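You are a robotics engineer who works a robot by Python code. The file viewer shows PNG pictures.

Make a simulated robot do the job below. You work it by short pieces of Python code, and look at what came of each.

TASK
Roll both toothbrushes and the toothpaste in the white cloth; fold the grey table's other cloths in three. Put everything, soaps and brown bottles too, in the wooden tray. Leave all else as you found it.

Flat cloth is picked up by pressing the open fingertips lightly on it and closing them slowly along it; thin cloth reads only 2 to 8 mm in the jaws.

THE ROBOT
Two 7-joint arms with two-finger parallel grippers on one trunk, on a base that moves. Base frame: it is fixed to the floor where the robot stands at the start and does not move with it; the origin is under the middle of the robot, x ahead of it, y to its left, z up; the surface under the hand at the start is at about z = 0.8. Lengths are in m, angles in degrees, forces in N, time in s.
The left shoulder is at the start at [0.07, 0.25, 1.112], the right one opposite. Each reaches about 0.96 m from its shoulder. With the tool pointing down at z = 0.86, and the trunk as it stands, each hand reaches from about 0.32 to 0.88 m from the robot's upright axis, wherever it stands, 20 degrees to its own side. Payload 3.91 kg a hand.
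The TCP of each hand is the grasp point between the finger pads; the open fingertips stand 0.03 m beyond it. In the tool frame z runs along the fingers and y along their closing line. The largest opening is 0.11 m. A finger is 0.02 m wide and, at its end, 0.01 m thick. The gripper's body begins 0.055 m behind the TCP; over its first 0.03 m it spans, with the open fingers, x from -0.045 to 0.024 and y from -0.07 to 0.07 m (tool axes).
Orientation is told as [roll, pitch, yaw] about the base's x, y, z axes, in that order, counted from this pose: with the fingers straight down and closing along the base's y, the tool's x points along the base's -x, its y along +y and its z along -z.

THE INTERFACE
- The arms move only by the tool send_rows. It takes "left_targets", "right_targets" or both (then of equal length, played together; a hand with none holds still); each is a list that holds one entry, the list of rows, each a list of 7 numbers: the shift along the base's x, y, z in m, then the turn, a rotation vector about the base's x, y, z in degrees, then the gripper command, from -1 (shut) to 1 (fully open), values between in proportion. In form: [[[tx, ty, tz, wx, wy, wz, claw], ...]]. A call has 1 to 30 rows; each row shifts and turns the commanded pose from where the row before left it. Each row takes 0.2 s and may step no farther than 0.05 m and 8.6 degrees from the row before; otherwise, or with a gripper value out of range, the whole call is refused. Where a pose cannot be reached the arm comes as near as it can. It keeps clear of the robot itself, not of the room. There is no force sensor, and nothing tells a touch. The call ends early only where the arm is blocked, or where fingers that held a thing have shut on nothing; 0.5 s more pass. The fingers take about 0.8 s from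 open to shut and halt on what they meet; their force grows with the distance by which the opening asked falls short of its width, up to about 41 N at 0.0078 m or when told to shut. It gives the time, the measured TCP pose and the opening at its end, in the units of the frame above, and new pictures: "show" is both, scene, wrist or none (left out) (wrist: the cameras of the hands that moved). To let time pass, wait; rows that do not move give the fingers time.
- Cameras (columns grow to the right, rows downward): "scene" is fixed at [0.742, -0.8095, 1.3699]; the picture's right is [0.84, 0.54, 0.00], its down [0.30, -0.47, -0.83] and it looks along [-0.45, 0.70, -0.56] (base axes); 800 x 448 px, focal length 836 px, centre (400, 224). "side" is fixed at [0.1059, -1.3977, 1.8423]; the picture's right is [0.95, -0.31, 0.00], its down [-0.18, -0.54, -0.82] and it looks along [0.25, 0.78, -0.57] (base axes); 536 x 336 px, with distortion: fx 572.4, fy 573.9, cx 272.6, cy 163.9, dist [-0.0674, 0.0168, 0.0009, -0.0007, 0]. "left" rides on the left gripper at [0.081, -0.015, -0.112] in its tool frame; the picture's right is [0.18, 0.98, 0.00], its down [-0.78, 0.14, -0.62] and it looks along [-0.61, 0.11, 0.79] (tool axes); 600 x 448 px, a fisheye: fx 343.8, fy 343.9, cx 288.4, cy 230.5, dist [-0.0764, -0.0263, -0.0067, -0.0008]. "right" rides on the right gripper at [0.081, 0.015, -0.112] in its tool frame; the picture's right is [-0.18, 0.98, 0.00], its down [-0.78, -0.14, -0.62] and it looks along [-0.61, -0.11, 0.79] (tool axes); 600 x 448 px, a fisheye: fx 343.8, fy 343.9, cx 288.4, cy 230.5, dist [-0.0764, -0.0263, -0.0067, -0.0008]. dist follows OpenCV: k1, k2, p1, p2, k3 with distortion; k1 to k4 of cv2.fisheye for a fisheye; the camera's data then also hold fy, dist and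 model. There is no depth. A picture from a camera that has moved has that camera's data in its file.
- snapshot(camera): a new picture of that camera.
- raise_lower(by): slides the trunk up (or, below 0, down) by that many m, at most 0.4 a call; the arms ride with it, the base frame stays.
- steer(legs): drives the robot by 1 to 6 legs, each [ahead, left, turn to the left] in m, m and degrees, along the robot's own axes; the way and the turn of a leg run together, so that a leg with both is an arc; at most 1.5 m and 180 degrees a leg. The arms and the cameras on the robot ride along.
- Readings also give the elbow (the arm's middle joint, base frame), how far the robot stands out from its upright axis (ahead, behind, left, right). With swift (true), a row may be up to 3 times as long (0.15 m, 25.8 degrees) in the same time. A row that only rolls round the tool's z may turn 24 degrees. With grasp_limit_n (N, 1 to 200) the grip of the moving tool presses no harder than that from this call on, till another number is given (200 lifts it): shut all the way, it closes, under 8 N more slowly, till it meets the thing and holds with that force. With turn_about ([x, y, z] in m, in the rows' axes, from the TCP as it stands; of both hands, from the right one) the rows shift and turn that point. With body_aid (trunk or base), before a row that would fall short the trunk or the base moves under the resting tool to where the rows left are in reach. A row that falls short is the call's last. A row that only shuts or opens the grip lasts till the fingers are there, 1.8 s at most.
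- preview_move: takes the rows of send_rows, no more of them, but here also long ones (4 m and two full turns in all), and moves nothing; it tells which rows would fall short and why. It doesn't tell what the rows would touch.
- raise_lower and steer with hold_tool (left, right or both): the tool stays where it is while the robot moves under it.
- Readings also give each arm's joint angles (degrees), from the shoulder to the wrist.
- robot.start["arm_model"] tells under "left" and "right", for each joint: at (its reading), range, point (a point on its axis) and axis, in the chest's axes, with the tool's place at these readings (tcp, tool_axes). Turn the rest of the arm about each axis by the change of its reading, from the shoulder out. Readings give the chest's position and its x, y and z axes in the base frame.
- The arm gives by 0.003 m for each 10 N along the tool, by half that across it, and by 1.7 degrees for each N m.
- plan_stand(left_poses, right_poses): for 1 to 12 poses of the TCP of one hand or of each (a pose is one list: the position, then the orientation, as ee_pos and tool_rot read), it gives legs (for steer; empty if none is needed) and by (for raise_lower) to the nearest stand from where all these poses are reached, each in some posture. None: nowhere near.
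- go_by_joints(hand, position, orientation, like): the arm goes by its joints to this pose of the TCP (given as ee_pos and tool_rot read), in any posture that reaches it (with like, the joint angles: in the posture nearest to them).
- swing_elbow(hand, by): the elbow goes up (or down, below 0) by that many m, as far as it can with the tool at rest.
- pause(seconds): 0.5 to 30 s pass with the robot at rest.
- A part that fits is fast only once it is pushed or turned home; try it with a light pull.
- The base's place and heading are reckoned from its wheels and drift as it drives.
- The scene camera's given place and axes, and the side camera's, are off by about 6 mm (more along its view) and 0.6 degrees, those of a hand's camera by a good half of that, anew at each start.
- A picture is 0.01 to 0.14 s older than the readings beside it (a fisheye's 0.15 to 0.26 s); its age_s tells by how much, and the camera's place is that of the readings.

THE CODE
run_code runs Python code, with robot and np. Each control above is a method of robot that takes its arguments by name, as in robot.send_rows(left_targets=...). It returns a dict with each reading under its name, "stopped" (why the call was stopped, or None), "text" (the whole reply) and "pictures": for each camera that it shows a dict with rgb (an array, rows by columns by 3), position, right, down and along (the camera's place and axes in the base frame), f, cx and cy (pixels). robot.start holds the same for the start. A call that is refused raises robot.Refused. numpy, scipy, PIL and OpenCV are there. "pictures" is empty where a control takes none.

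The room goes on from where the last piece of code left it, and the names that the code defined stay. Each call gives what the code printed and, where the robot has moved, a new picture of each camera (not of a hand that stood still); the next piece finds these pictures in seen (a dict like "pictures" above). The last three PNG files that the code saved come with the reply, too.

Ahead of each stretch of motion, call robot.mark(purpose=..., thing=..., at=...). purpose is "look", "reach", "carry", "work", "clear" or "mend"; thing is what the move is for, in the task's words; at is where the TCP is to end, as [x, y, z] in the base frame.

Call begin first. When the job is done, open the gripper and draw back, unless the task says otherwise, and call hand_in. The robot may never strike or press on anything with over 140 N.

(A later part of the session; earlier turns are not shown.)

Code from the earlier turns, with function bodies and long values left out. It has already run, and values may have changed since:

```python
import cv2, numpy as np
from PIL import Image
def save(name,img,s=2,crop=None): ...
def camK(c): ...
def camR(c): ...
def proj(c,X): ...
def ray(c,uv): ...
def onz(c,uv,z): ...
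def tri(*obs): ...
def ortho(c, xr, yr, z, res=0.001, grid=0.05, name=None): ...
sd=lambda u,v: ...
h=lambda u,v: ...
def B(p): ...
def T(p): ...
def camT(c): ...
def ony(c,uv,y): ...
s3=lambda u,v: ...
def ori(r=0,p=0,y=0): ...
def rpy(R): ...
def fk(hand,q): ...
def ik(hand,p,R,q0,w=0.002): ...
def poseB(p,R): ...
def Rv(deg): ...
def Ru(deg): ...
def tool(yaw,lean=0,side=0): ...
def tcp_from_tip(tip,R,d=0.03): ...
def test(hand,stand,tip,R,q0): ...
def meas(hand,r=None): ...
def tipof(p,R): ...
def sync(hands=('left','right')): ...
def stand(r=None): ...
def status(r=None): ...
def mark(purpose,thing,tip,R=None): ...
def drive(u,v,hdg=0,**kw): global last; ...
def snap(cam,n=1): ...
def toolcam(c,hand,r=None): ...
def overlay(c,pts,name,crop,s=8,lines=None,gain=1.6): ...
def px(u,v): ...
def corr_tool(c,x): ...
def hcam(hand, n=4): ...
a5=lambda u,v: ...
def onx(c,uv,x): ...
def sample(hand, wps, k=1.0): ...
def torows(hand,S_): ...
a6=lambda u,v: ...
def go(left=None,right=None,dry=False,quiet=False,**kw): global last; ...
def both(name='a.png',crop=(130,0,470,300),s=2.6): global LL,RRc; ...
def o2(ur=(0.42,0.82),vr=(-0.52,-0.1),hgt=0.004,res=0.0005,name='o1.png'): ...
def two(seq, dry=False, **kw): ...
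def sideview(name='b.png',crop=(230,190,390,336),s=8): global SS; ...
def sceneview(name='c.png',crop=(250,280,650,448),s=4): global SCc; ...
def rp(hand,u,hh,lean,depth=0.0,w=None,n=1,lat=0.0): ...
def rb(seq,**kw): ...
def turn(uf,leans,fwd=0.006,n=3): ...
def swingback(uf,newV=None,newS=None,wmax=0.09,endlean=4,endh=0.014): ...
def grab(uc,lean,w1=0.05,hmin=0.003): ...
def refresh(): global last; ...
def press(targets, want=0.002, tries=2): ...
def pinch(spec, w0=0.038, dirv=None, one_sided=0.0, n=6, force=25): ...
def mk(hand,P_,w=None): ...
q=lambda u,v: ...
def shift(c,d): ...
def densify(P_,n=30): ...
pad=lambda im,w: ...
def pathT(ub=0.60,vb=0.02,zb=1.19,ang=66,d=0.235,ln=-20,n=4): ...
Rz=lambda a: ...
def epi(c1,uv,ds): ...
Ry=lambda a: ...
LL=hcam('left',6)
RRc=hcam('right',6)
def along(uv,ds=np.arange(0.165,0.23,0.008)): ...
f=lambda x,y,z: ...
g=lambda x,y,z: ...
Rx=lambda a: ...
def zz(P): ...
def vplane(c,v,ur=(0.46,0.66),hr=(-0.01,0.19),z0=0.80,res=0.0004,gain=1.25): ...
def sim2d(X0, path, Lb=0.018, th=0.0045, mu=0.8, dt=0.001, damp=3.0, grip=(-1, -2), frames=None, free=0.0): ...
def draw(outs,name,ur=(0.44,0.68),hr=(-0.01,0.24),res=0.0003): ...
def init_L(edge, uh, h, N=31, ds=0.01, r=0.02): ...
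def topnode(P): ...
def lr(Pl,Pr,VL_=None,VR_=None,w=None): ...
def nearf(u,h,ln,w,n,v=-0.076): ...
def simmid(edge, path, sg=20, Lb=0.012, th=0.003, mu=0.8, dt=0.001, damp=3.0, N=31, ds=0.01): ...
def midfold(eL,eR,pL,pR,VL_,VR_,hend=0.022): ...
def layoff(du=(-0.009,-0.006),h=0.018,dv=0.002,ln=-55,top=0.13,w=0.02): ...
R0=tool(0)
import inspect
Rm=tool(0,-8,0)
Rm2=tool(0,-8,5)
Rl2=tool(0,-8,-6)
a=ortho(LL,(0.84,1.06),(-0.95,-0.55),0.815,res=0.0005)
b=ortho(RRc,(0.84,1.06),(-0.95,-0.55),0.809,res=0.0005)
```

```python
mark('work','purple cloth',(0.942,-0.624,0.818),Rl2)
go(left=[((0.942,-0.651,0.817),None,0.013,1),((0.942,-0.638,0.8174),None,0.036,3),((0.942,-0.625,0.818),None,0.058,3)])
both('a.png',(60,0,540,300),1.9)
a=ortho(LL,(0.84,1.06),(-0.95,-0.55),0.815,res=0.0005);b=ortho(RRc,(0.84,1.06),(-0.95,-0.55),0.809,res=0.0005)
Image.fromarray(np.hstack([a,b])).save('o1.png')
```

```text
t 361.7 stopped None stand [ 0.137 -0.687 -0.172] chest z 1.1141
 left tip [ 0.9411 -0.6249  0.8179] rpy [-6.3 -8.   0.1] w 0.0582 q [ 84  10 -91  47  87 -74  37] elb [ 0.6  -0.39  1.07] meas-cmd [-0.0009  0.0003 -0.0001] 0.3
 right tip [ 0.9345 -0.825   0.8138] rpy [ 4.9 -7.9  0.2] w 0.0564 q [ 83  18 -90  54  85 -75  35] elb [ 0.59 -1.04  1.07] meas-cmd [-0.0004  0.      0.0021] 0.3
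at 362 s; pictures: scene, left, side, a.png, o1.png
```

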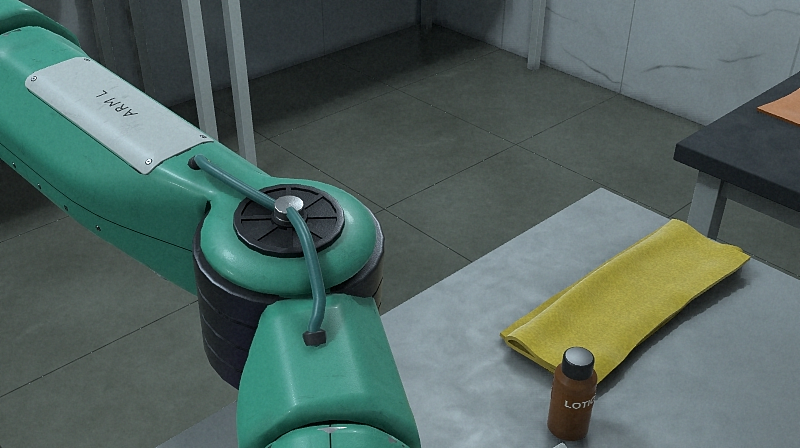

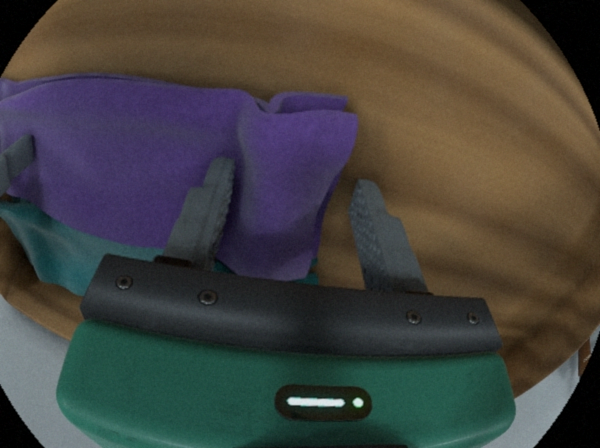

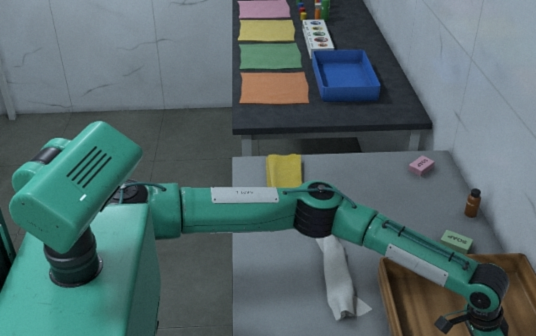

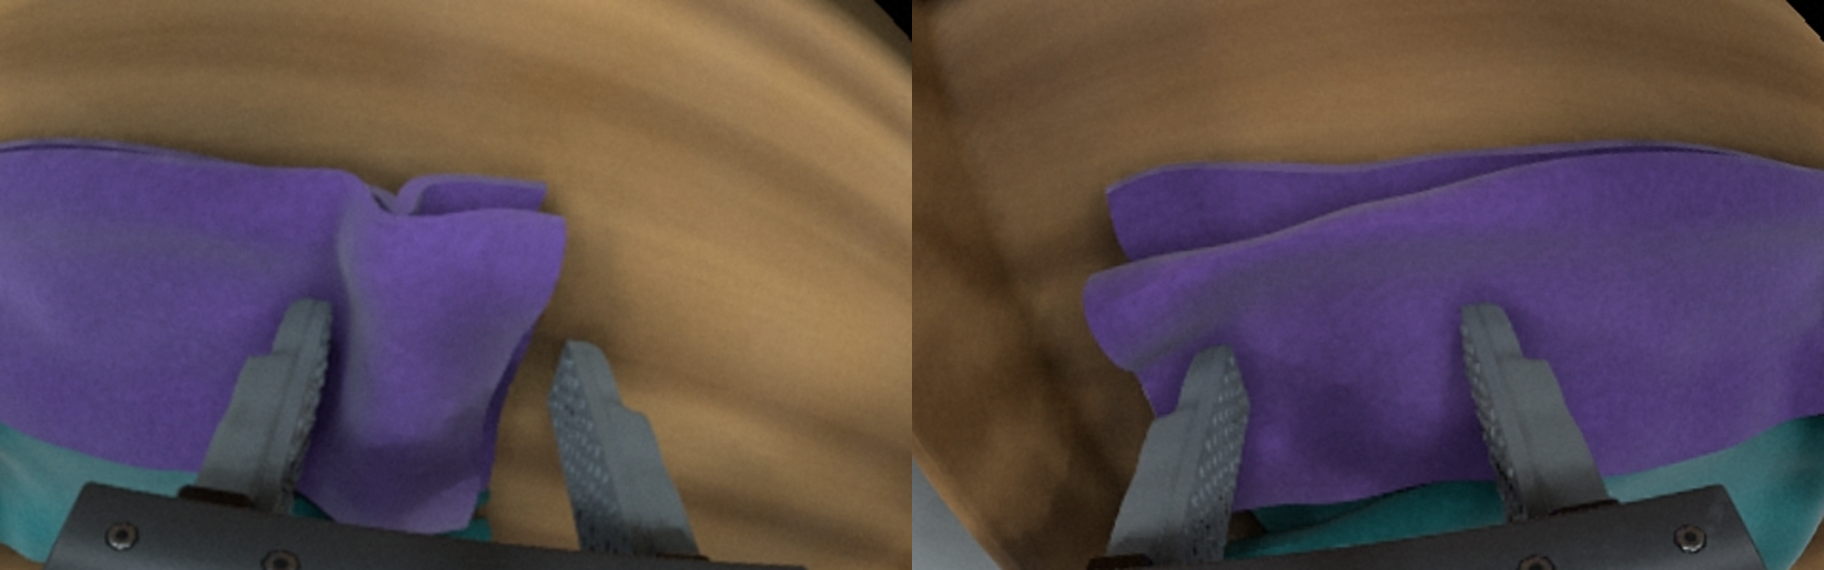

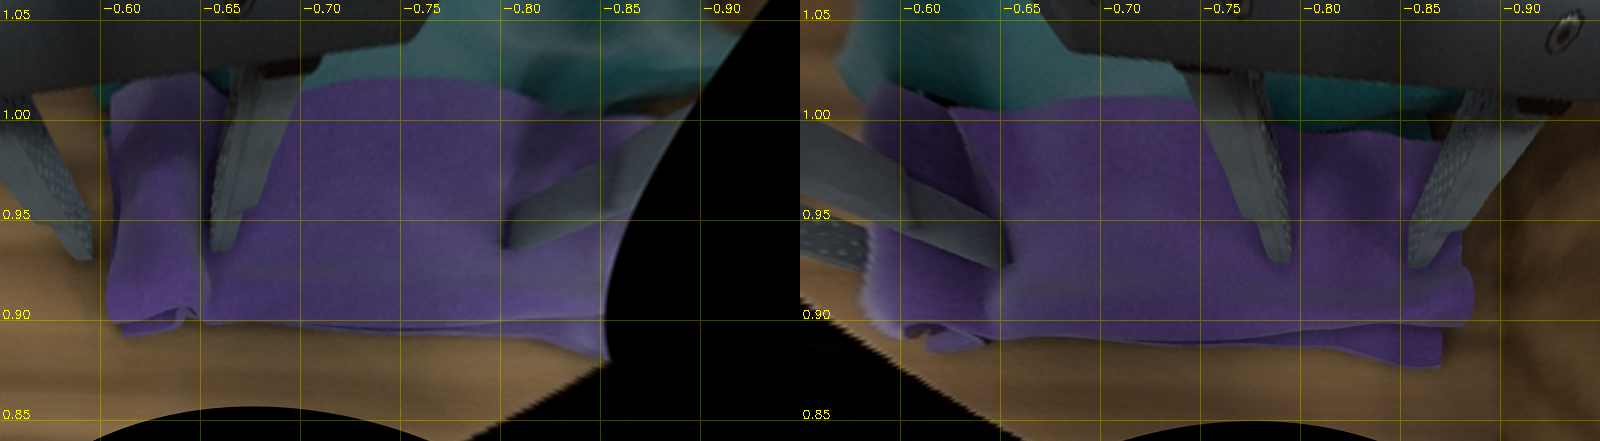

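```python
LL=hcam('left',8);RRc=hcam('right',8)
a=overlay(LL,[],None,(210,70,390,200),6,gain=2.0)
b=overlay(RRc,[],None,(520,60,600,200),6,gain=2.0)
Image.fromarray(a).save('a.png');Image.fromarray(b).save('b.png')
print(LL['position'] if 'position' in LL else LL.keys())
```

```text
[ 0.84089065 -0.62636754  0.94684903]
at 362 s; pictures: a.png, b.png
```

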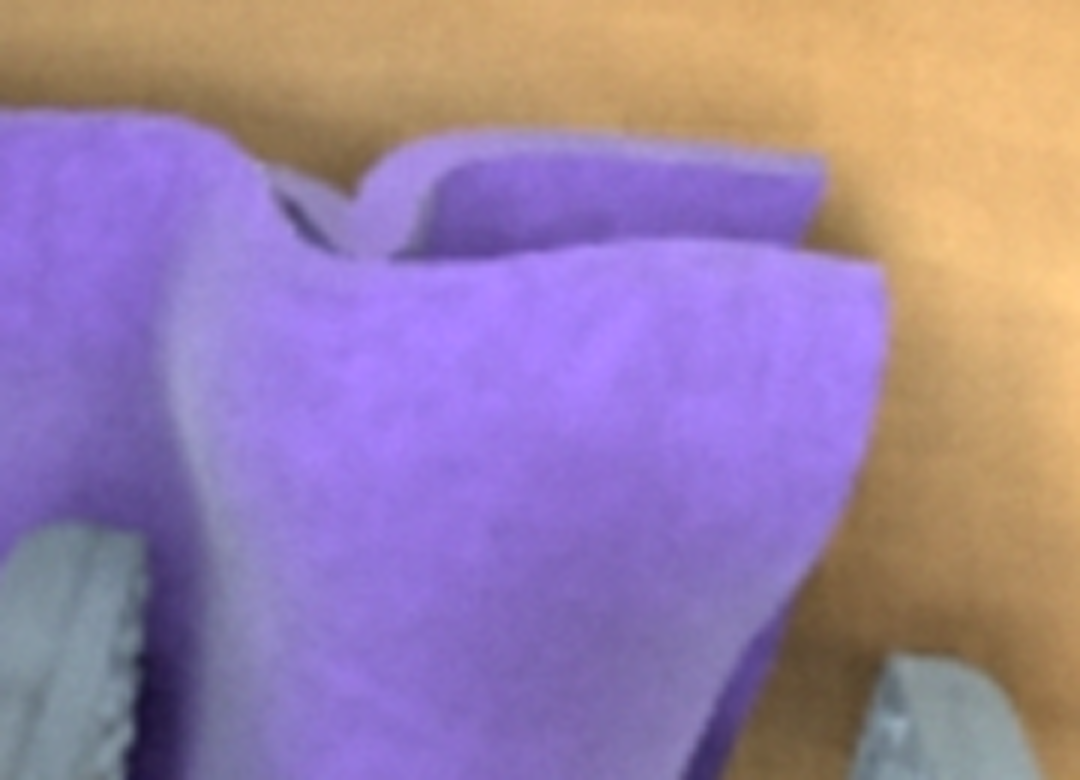

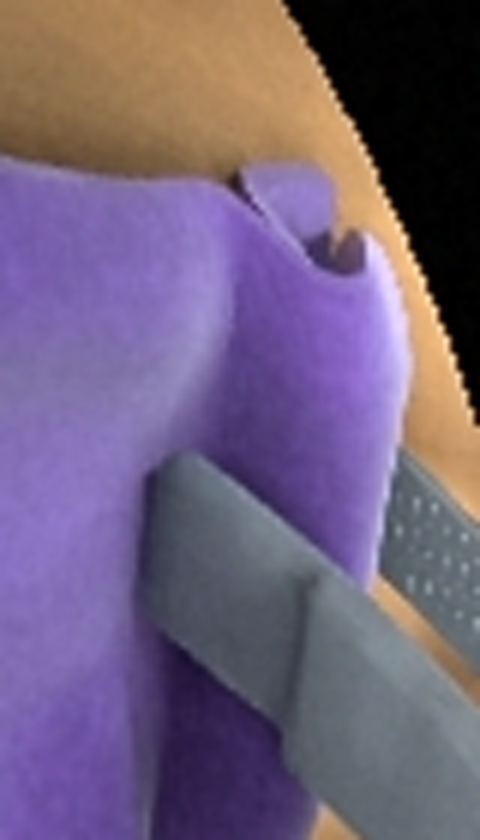

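```python
Rk=tool(0,0,5)
off=0.034*np.sin(np.radians(5))
L=[((0.93,-0.62,0.848),tool(0,-6,-3),None,3),((0.878,-0.589,0.842),Rk,None,4),((0.877,-0.588,0.819+off),None,None,3),((0.895,-0.588,0.8185+off),None,None,3),((0.895,-0.588,0.8118+off),None,None,2)]
r=go(left=L,dry=True)
if 'every row' in r['text']:
    mark('mend','purple cloth',L[-1][0],Rk)
    go(left=L)
    LL=hcam('left',4);RRc=hcam('right',4)
    Image.fromarray(overlay(LL,[],None,(120,60,420,280),4,gain=1.6)).save('a.png')
    a=ortho(LL,(0.84,1.06),(-0.80,-0.50),0.815,res=0.0005);b=ortho(RRc,(0.84,1.06),(-0.80,-0.50),0.809,res=0.0005)
    Image.fromarray(np.hstack([a,b])).save('o1.png')
```

```text
15 rows: every row is in reach
t 365.0 stopped None stand [ 0.137 -0.687 -0.172] chest z 1.1146
 left tip [ 0.8934 -0.587   0.8154] rpy [ 5.2 -0.1 -0.3] w 0.0580 q [ 86  12 -94  53  86 -86  42] elb [ 0.6  -0.38  1.08] meas-cmd [-0.0017  0.0009  0.0007] 0.4
 right tip [ 0.9345 -0.8251  0.8138] rpy [ 4.8 -7.9  0.2] w 0.0562 q [ 83  18 -90  54  85 -75  35] elb [ 0.59 -1.04  1.07] meas-cmd [-0.0004  0.      0.0021] 0.3
at 365 s; pictures: scene, left, side, a.png, o1.png
```

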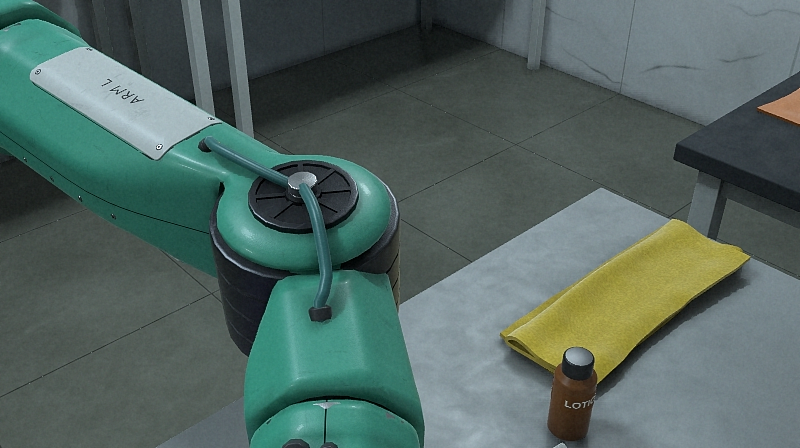

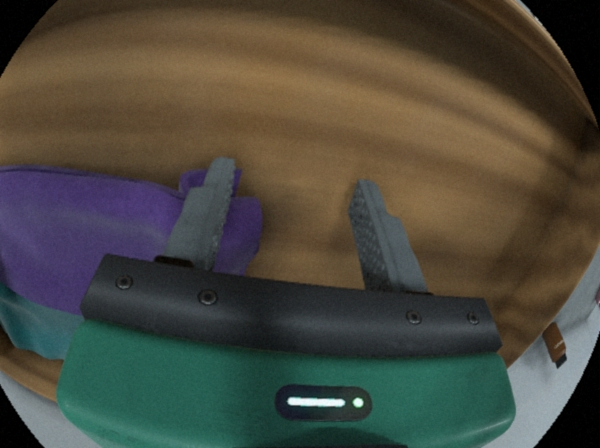

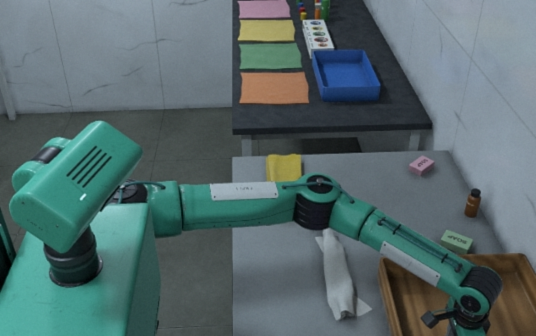

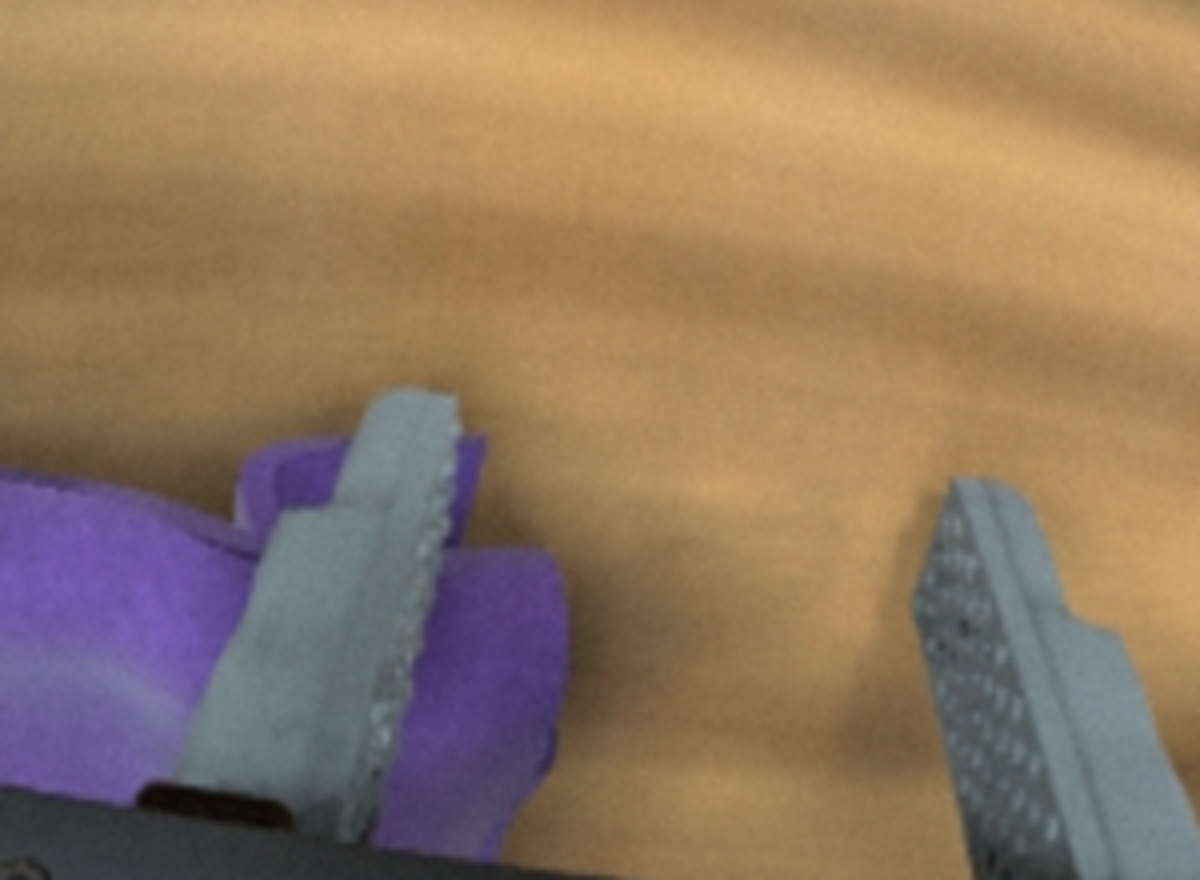

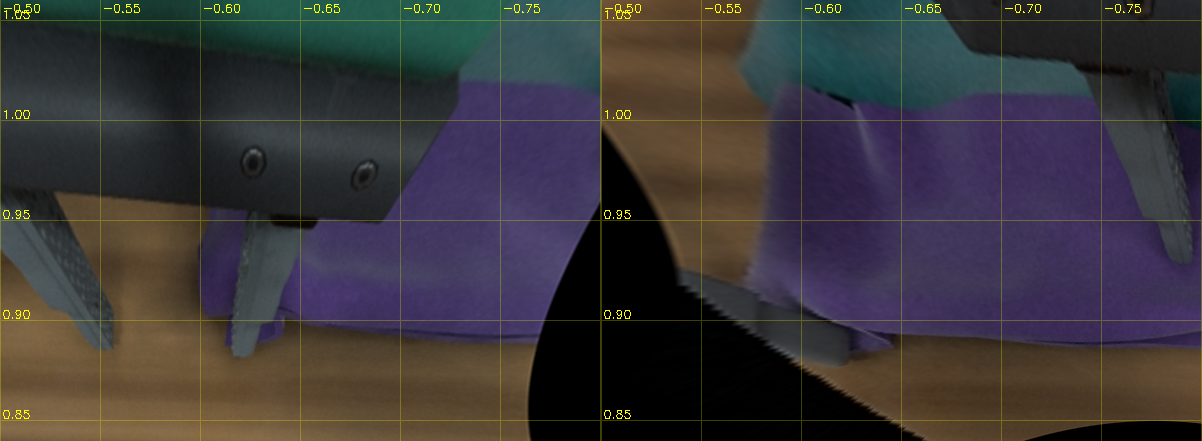

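```python
z=0.8118+off-0.002
mark('mend','purple cloth',(0.895,-0.552,z),Rk)
go(left=[((0.895,-0.588,z),None,None,1),((0.895,-0.552,z-0.0005),None,None,5)])
LL=hcam('left',4);RRc=hcam('right',4)
Image.fromarray(overlay(LL,[],None,(20,60,420,300),3,gain=1.6)).save('a.png')
a=ortho(LL,(0.84,1.06),(-0.80,-0.50),0.815,res=0.0005);b=ortho(RRc,(0.84,1.06),(-0.80,-0.50),0.809,res=0.0005)
Image.fromarray(np.hstack([a,b])).save('o1.png')
```

```text
t 366.4 stopped None stand [ 0.137 -0.687 -0.172] chest z 1.1146
 left tip [ 0.8935 -0.5535  0.8144] rpy [ 4.8 -0.3 -0.4] w 0.0585 q [ 85  16 -94  56  85 -86  40] elb [ 0.59 -0.35  1.08] meas-cmd [-0.0017 -0.0014  0.0022] 0.5
 right tip [ 0.9346 -0.825   0.8139] rpy [ 4.9 -8.   0.2] w 0.0562 q [ 83  18 -90  53  85 -75  35] elb [ 0.59 -1.04  1.07] meas-cmd [-0.0004  0.      0.0022] 0.2
at 366 s; pictures: scene, left, side, a.png, o1.png
```

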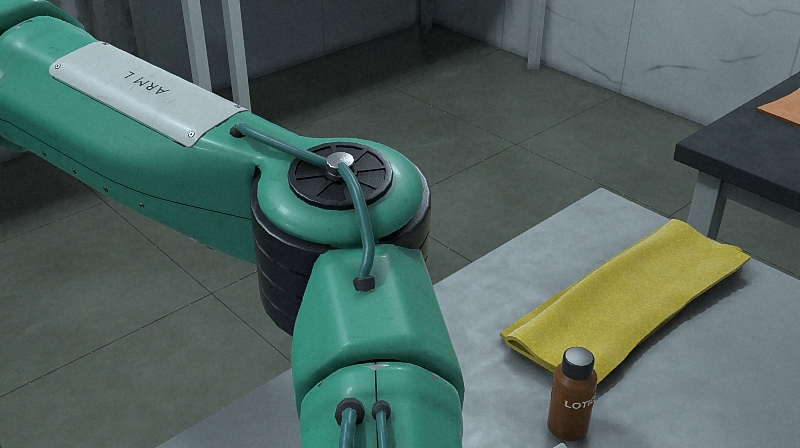

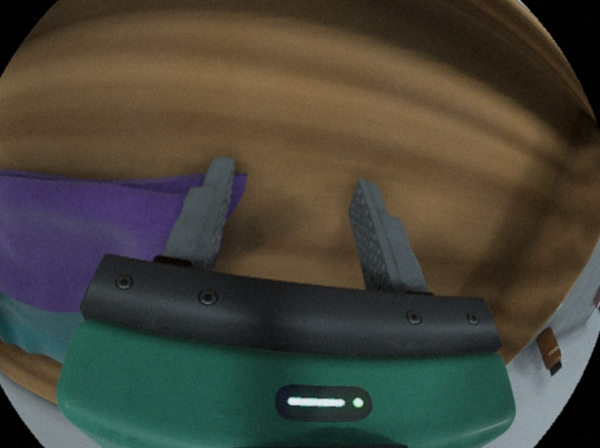

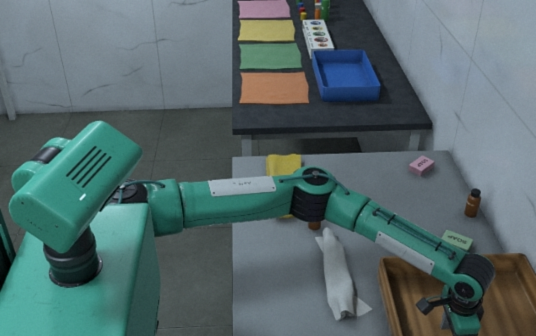

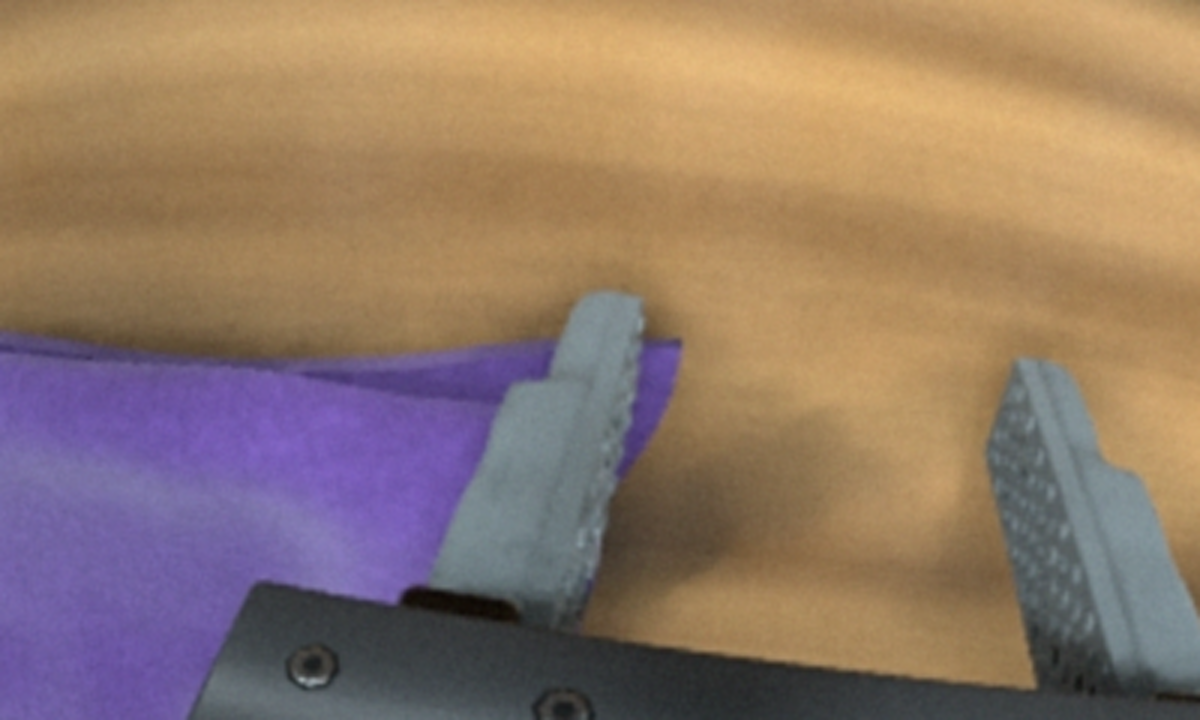

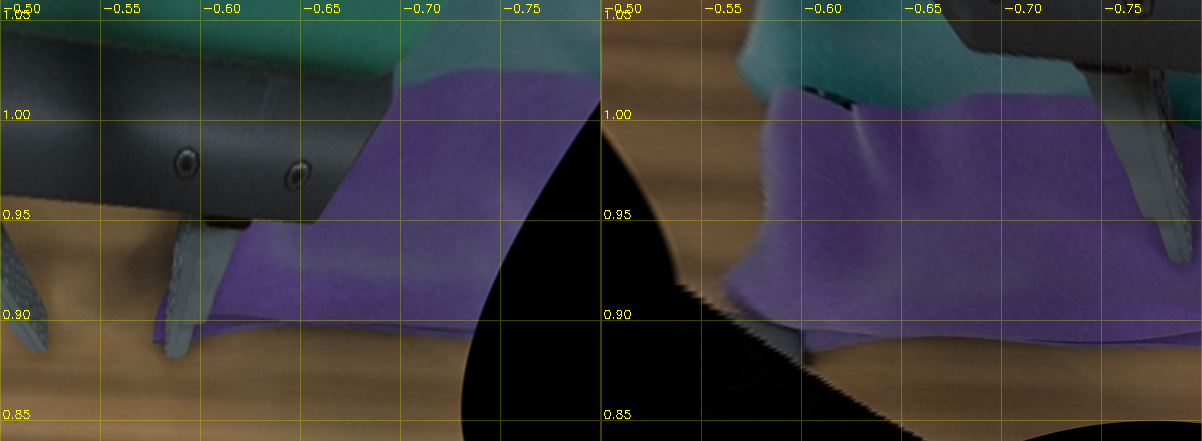

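```python
mark('clear','purple cloth',(0.90,-0.55,0.90),R0)
go(left=[((0.893,-0.551,0.845),None,None,2),((0.90,-0.55,0.905),R0,0.056,3)],right=[((0.932,-0.823,0.845),None,None,2),((0.905,-0.79,0.90),R0,0.056,3)])
both('a.png',(0,0,600,330),1.5)
a=ortho(LL,(0.76,1.12),(-0.95,-0.50),0.82,res=0.0005);b=ortho(RRc,(0.76,1.12),(-0.95,-0.50),0.812,res=0.0005)
Image.fromarray(np.hstack([a,b])).save('o1.png')
```

```text
t 368.9 stopped None stand [ 0.137 -0.687 -0.172] chest z 1.109
 left tip [ 0.8986 -0.5507  0.9047] rpy [0.  0.2 0. ] w 0.0551 q [ 92  18 -90  56  91 -91  39] elb [ 0.59 -0.33  1.12] meas-cmd [-0.0013 -0.0007 -0.0003] 0.2
 right tip [ 0.9046 -0.7905  0.9006] rpy [-0.1 -0.1  0.2] w 0.0562 q [ 91  13 -90  52  90 -91  39] elb [ 0.6  -1.01  1.12] meas-cmd [-0.0005 -0.0004  0.0006] 0.3
at 369 s; pictures: scene, right, left, side, a.png, o1.png
```

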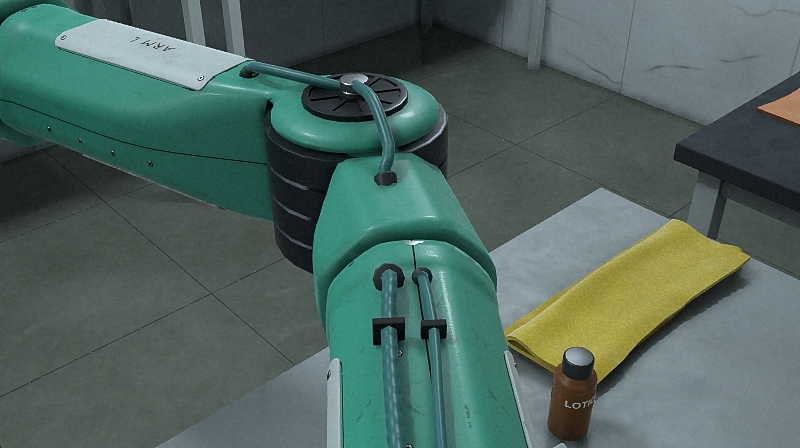

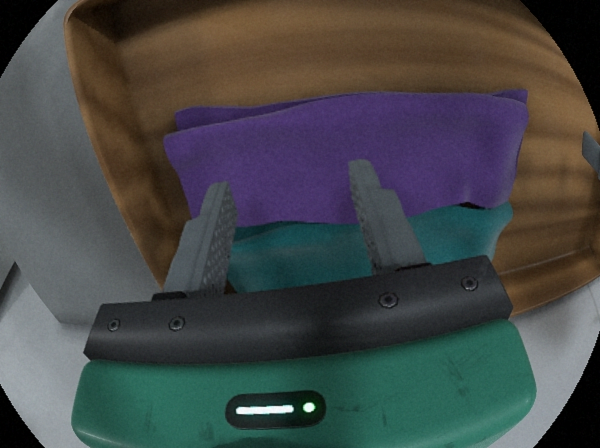

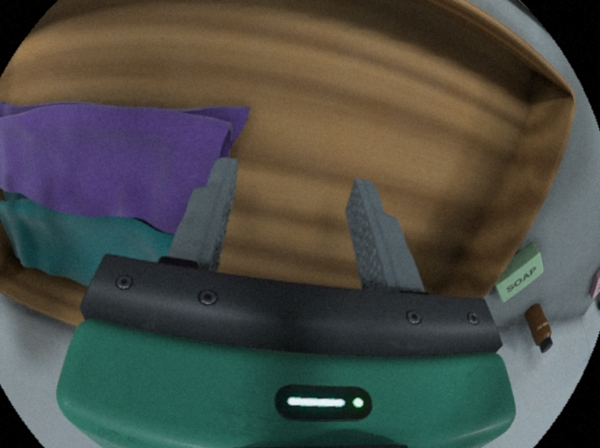

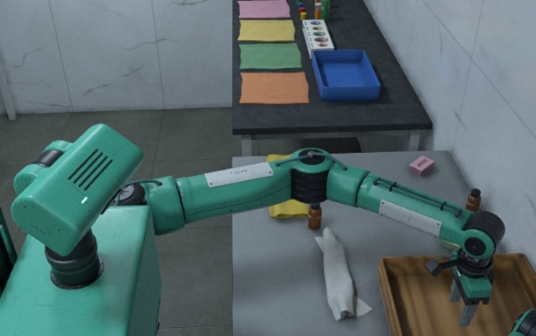

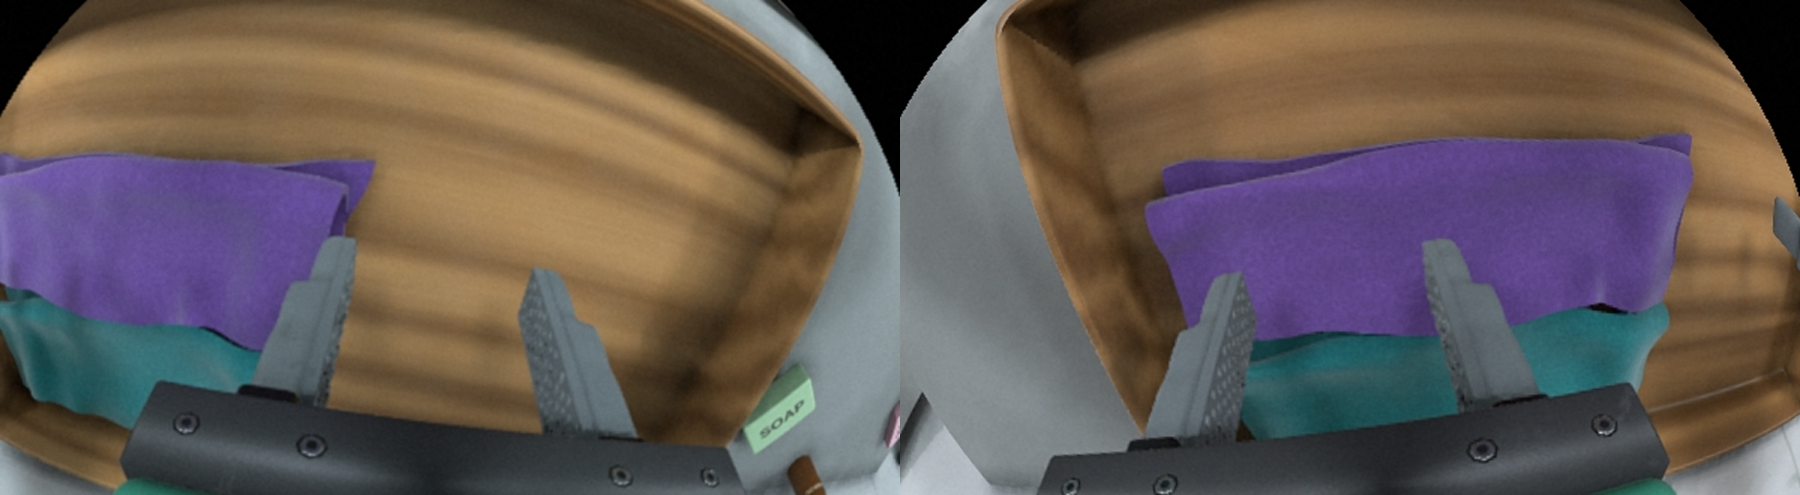

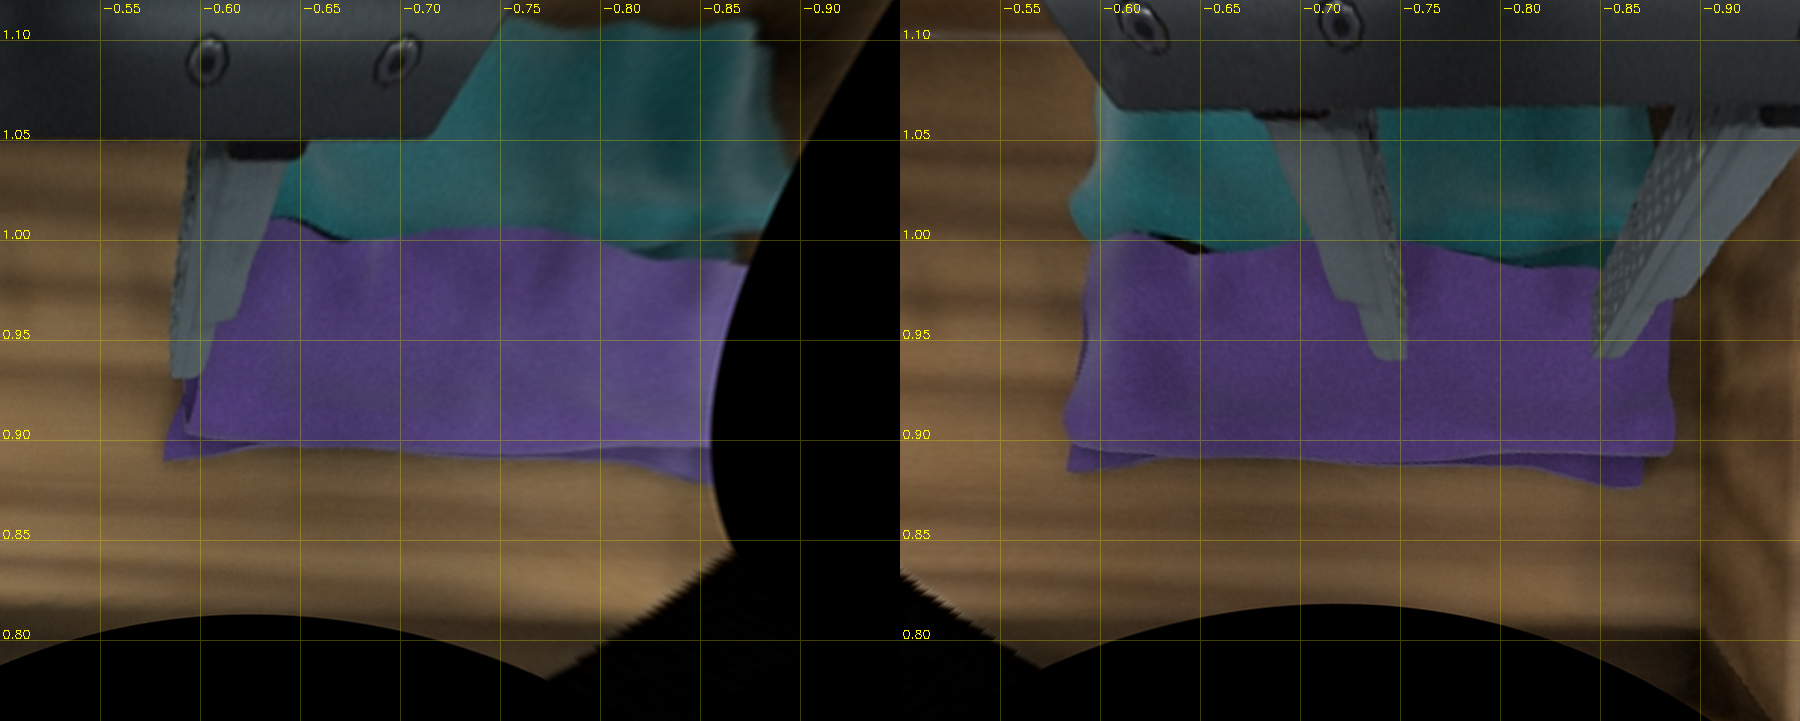

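```python
LL=hcam('left',8);RRc=hcam('right',8)
a=overlay(RRc,[],None,(40,0,340,140),5,gain=2.0);b=overlay(LL,[],None,(300,0,600,160),5,gain=2.0)
Image.fromarray(np.vstack([a,b])).save('a.png')
a=ortho(LL,(0.70,0.92),(-0.62,-0.28),0.811,res=0.0005);b=ortho(RRc,(0.70,0.92),(-0.99,-0.60),0.802,res=0.0005)
Image.fromarray(np.clip(np.hstack([a,b])*1.6,0,255).astype(np.uint8)).save('o1.png')
print(LL['position'],RRc['position'])
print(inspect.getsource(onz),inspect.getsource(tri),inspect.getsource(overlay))
```

```text
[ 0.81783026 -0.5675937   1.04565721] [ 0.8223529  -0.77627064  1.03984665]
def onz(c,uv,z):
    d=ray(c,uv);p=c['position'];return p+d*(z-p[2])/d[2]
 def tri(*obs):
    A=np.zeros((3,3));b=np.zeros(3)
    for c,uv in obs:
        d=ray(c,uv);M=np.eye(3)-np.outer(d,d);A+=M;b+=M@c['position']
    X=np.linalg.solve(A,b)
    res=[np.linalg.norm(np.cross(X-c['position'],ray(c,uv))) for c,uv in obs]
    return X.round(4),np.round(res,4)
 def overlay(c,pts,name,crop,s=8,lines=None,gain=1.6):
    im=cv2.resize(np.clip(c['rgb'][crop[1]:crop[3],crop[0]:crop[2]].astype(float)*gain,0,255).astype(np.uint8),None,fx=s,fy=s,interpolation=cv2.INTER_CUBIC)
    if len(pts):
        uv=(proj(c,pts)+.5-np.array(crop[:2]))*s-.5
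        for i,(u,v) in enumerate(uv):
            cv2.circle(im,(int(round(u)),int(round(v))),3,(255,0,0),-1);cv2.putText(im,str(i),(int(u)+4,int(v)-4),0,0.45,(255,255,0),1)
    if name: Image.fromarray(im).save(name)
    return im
at 369 s; pictures: a.png, o1.png
```

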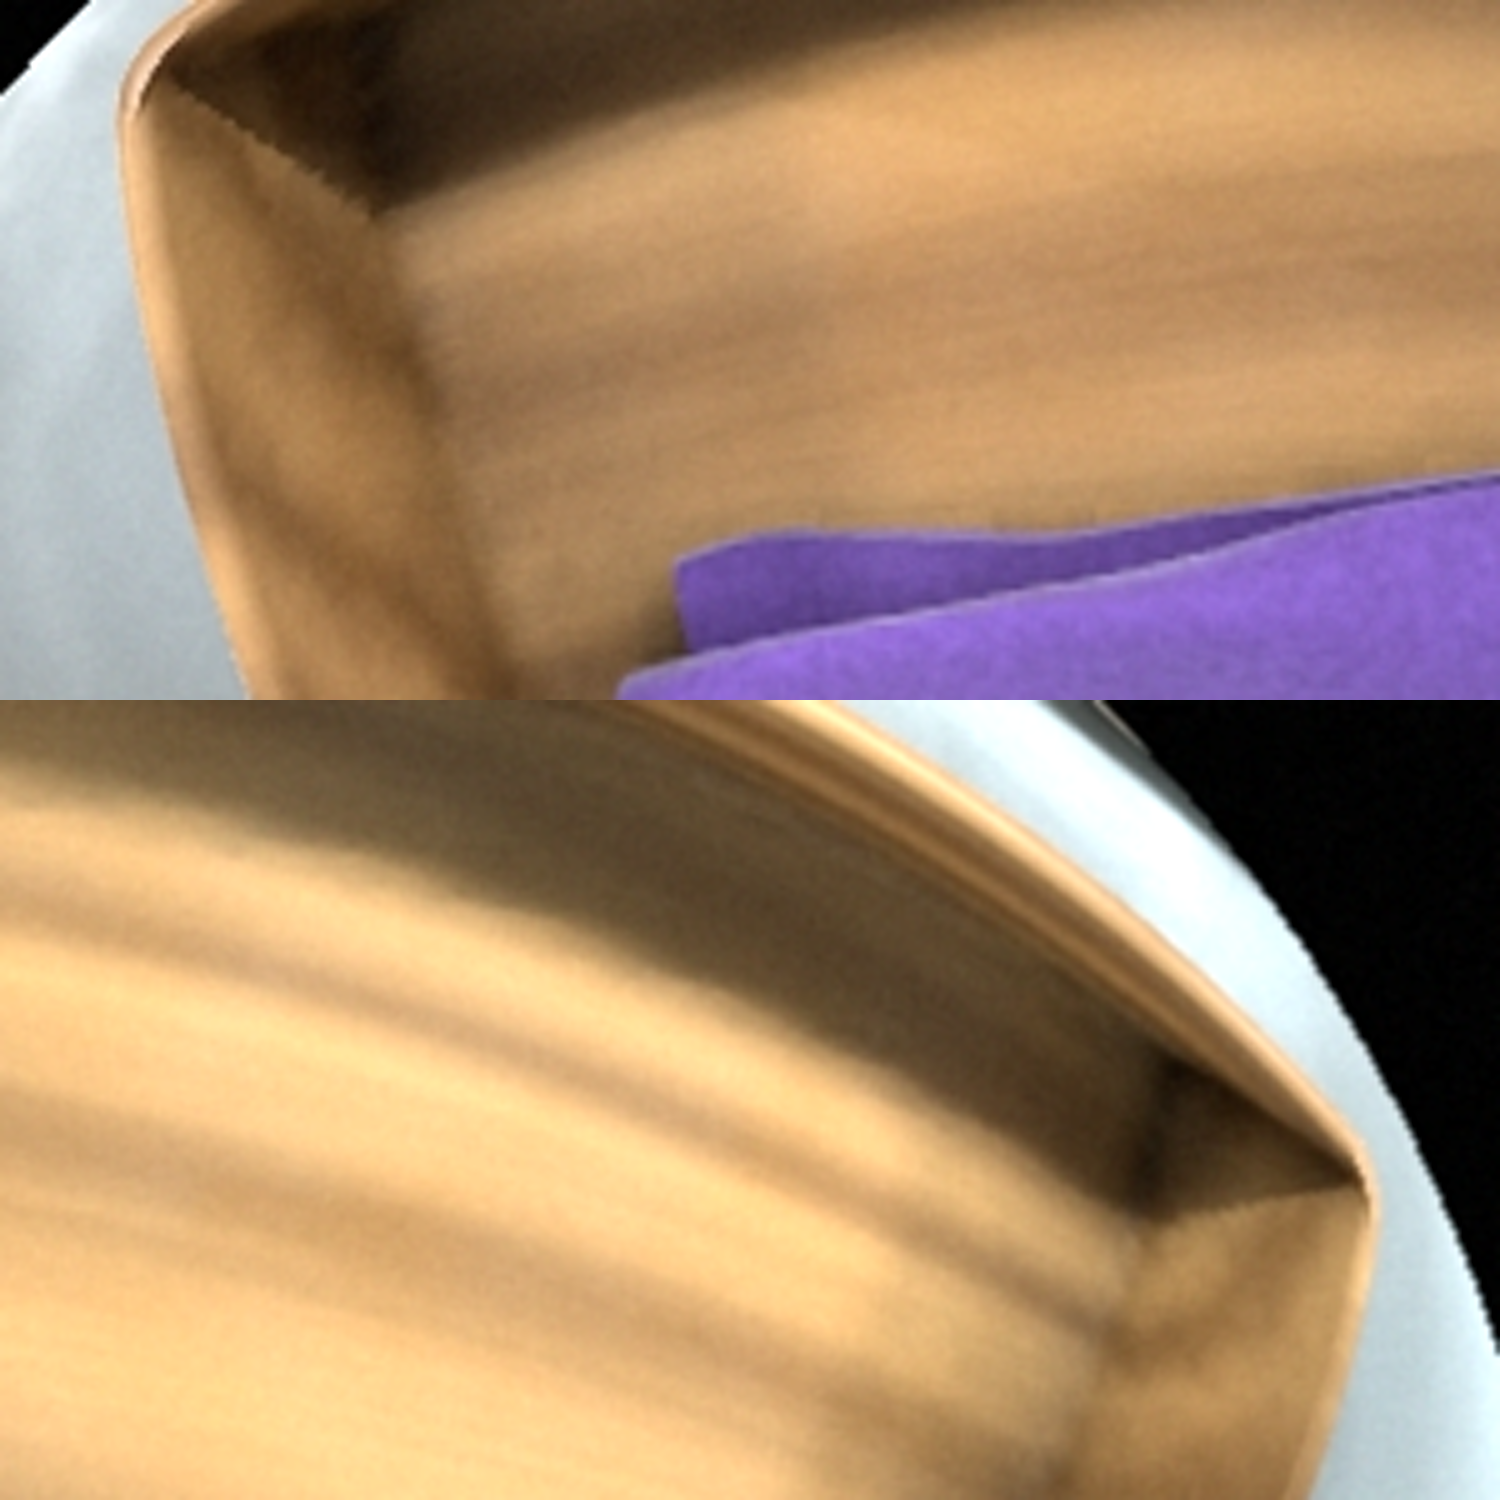

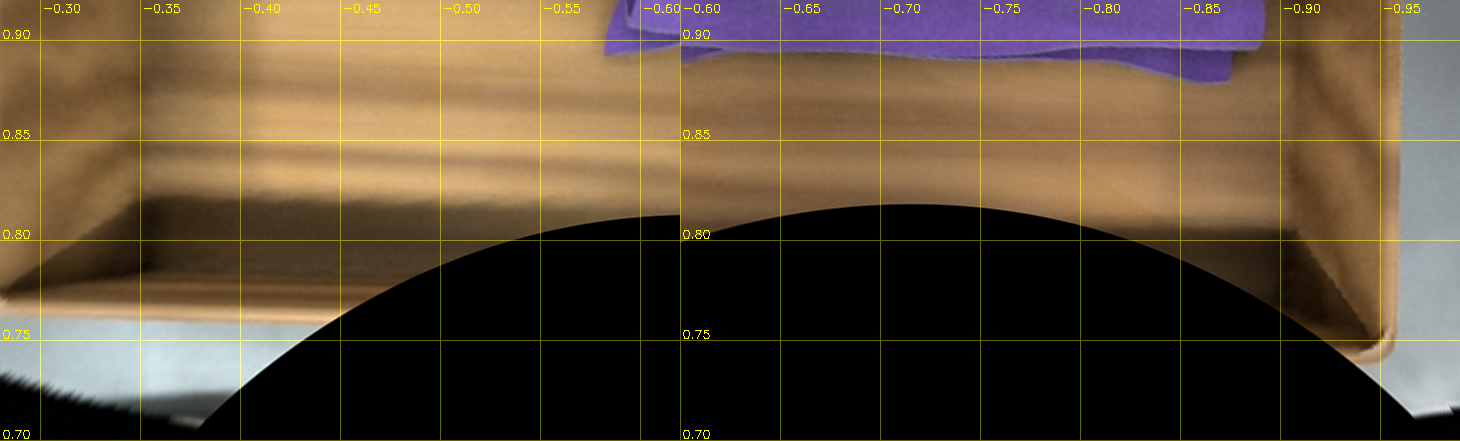

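```python
s=stand(); S1=(0.165,-0.15)
du,dv=S1[0]-s[0],S1[1]-s[1]
Lt=np.array([0.580,0.16,0.905]);Rt=np.array([0.573,-0.045,0.90])
sh=np.array([du,dv,0])
L=[((0.80,-0.49,0.93),None,None,4),(Lt-sh,R0,0.056,7)]
Rr=[((0.80,-0.725,0.925),None,None,4),(Rt-sh,R0,0.056,7)]
r=go(left=L+[(Lt-sh-[0,0,0.095],None,None,3)],right=Rr+[(Rt-sh-[0,0,0.095],None,None,3)],dry=True)
if 'every row' in r['text']:
    mark('reach','yellow cloth',Lt,R0)
    go(left=L,right=Rr)
    drive(*S1)
    both('a.png',(0,0,600,330),1.5)
    o2((0.47,0.69),(-0.17,0.26),0.009,0.0005,'o1.png')
```

```text
15 rows: every row is in reach
t 371.8 stopped None stand [ 0.137 -0.687 -0.172] chest z 1.1116
 left tip [ 0.5506 -0.3762  0.9048] rpy [0.1 0.  0. ] w 0.0551 q [ 92  72 -89 133  92 -92  61] elb [ 0.35 -0.06  1.12] meas-cmd [-0.0011  0.0003 -0.0002] 0.1
 right tip [ 0.5446 -0.5814  0.8999] rpy [-0.2  0.   0.1] w 0.0562 q [ 92   4 -90 107  91 -90 103] elb [ 0.61 -0.95  1.12] meas-cmd [-0.0001  0.0002 -0.0001] 0.2
t 375.3 stopped None stand [ 0.168 -0.15   0.028] chest z 1.1115
 left tip [0.5842 0.1649 0.9046] rpy [0.  0.  0.2] w 0.0551 q [ 92  72 -89 133  92 -92  61] elb [0.38 0.48 1.12] meas-cmd [0. 0. 0.] 0.0
 right tip [ 0.578  -0.0402  0.9001] rpy [-0.2  0.1  0.3] w 0.0562 q [ 92   4 -90 107  92 -90 103] elb [ 0.64 -0.41  1.12] meas-cmd [0. 0. 0.] 0.0
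at 375 s; pictures: scene, right, left, side, a.png, o1.png
```

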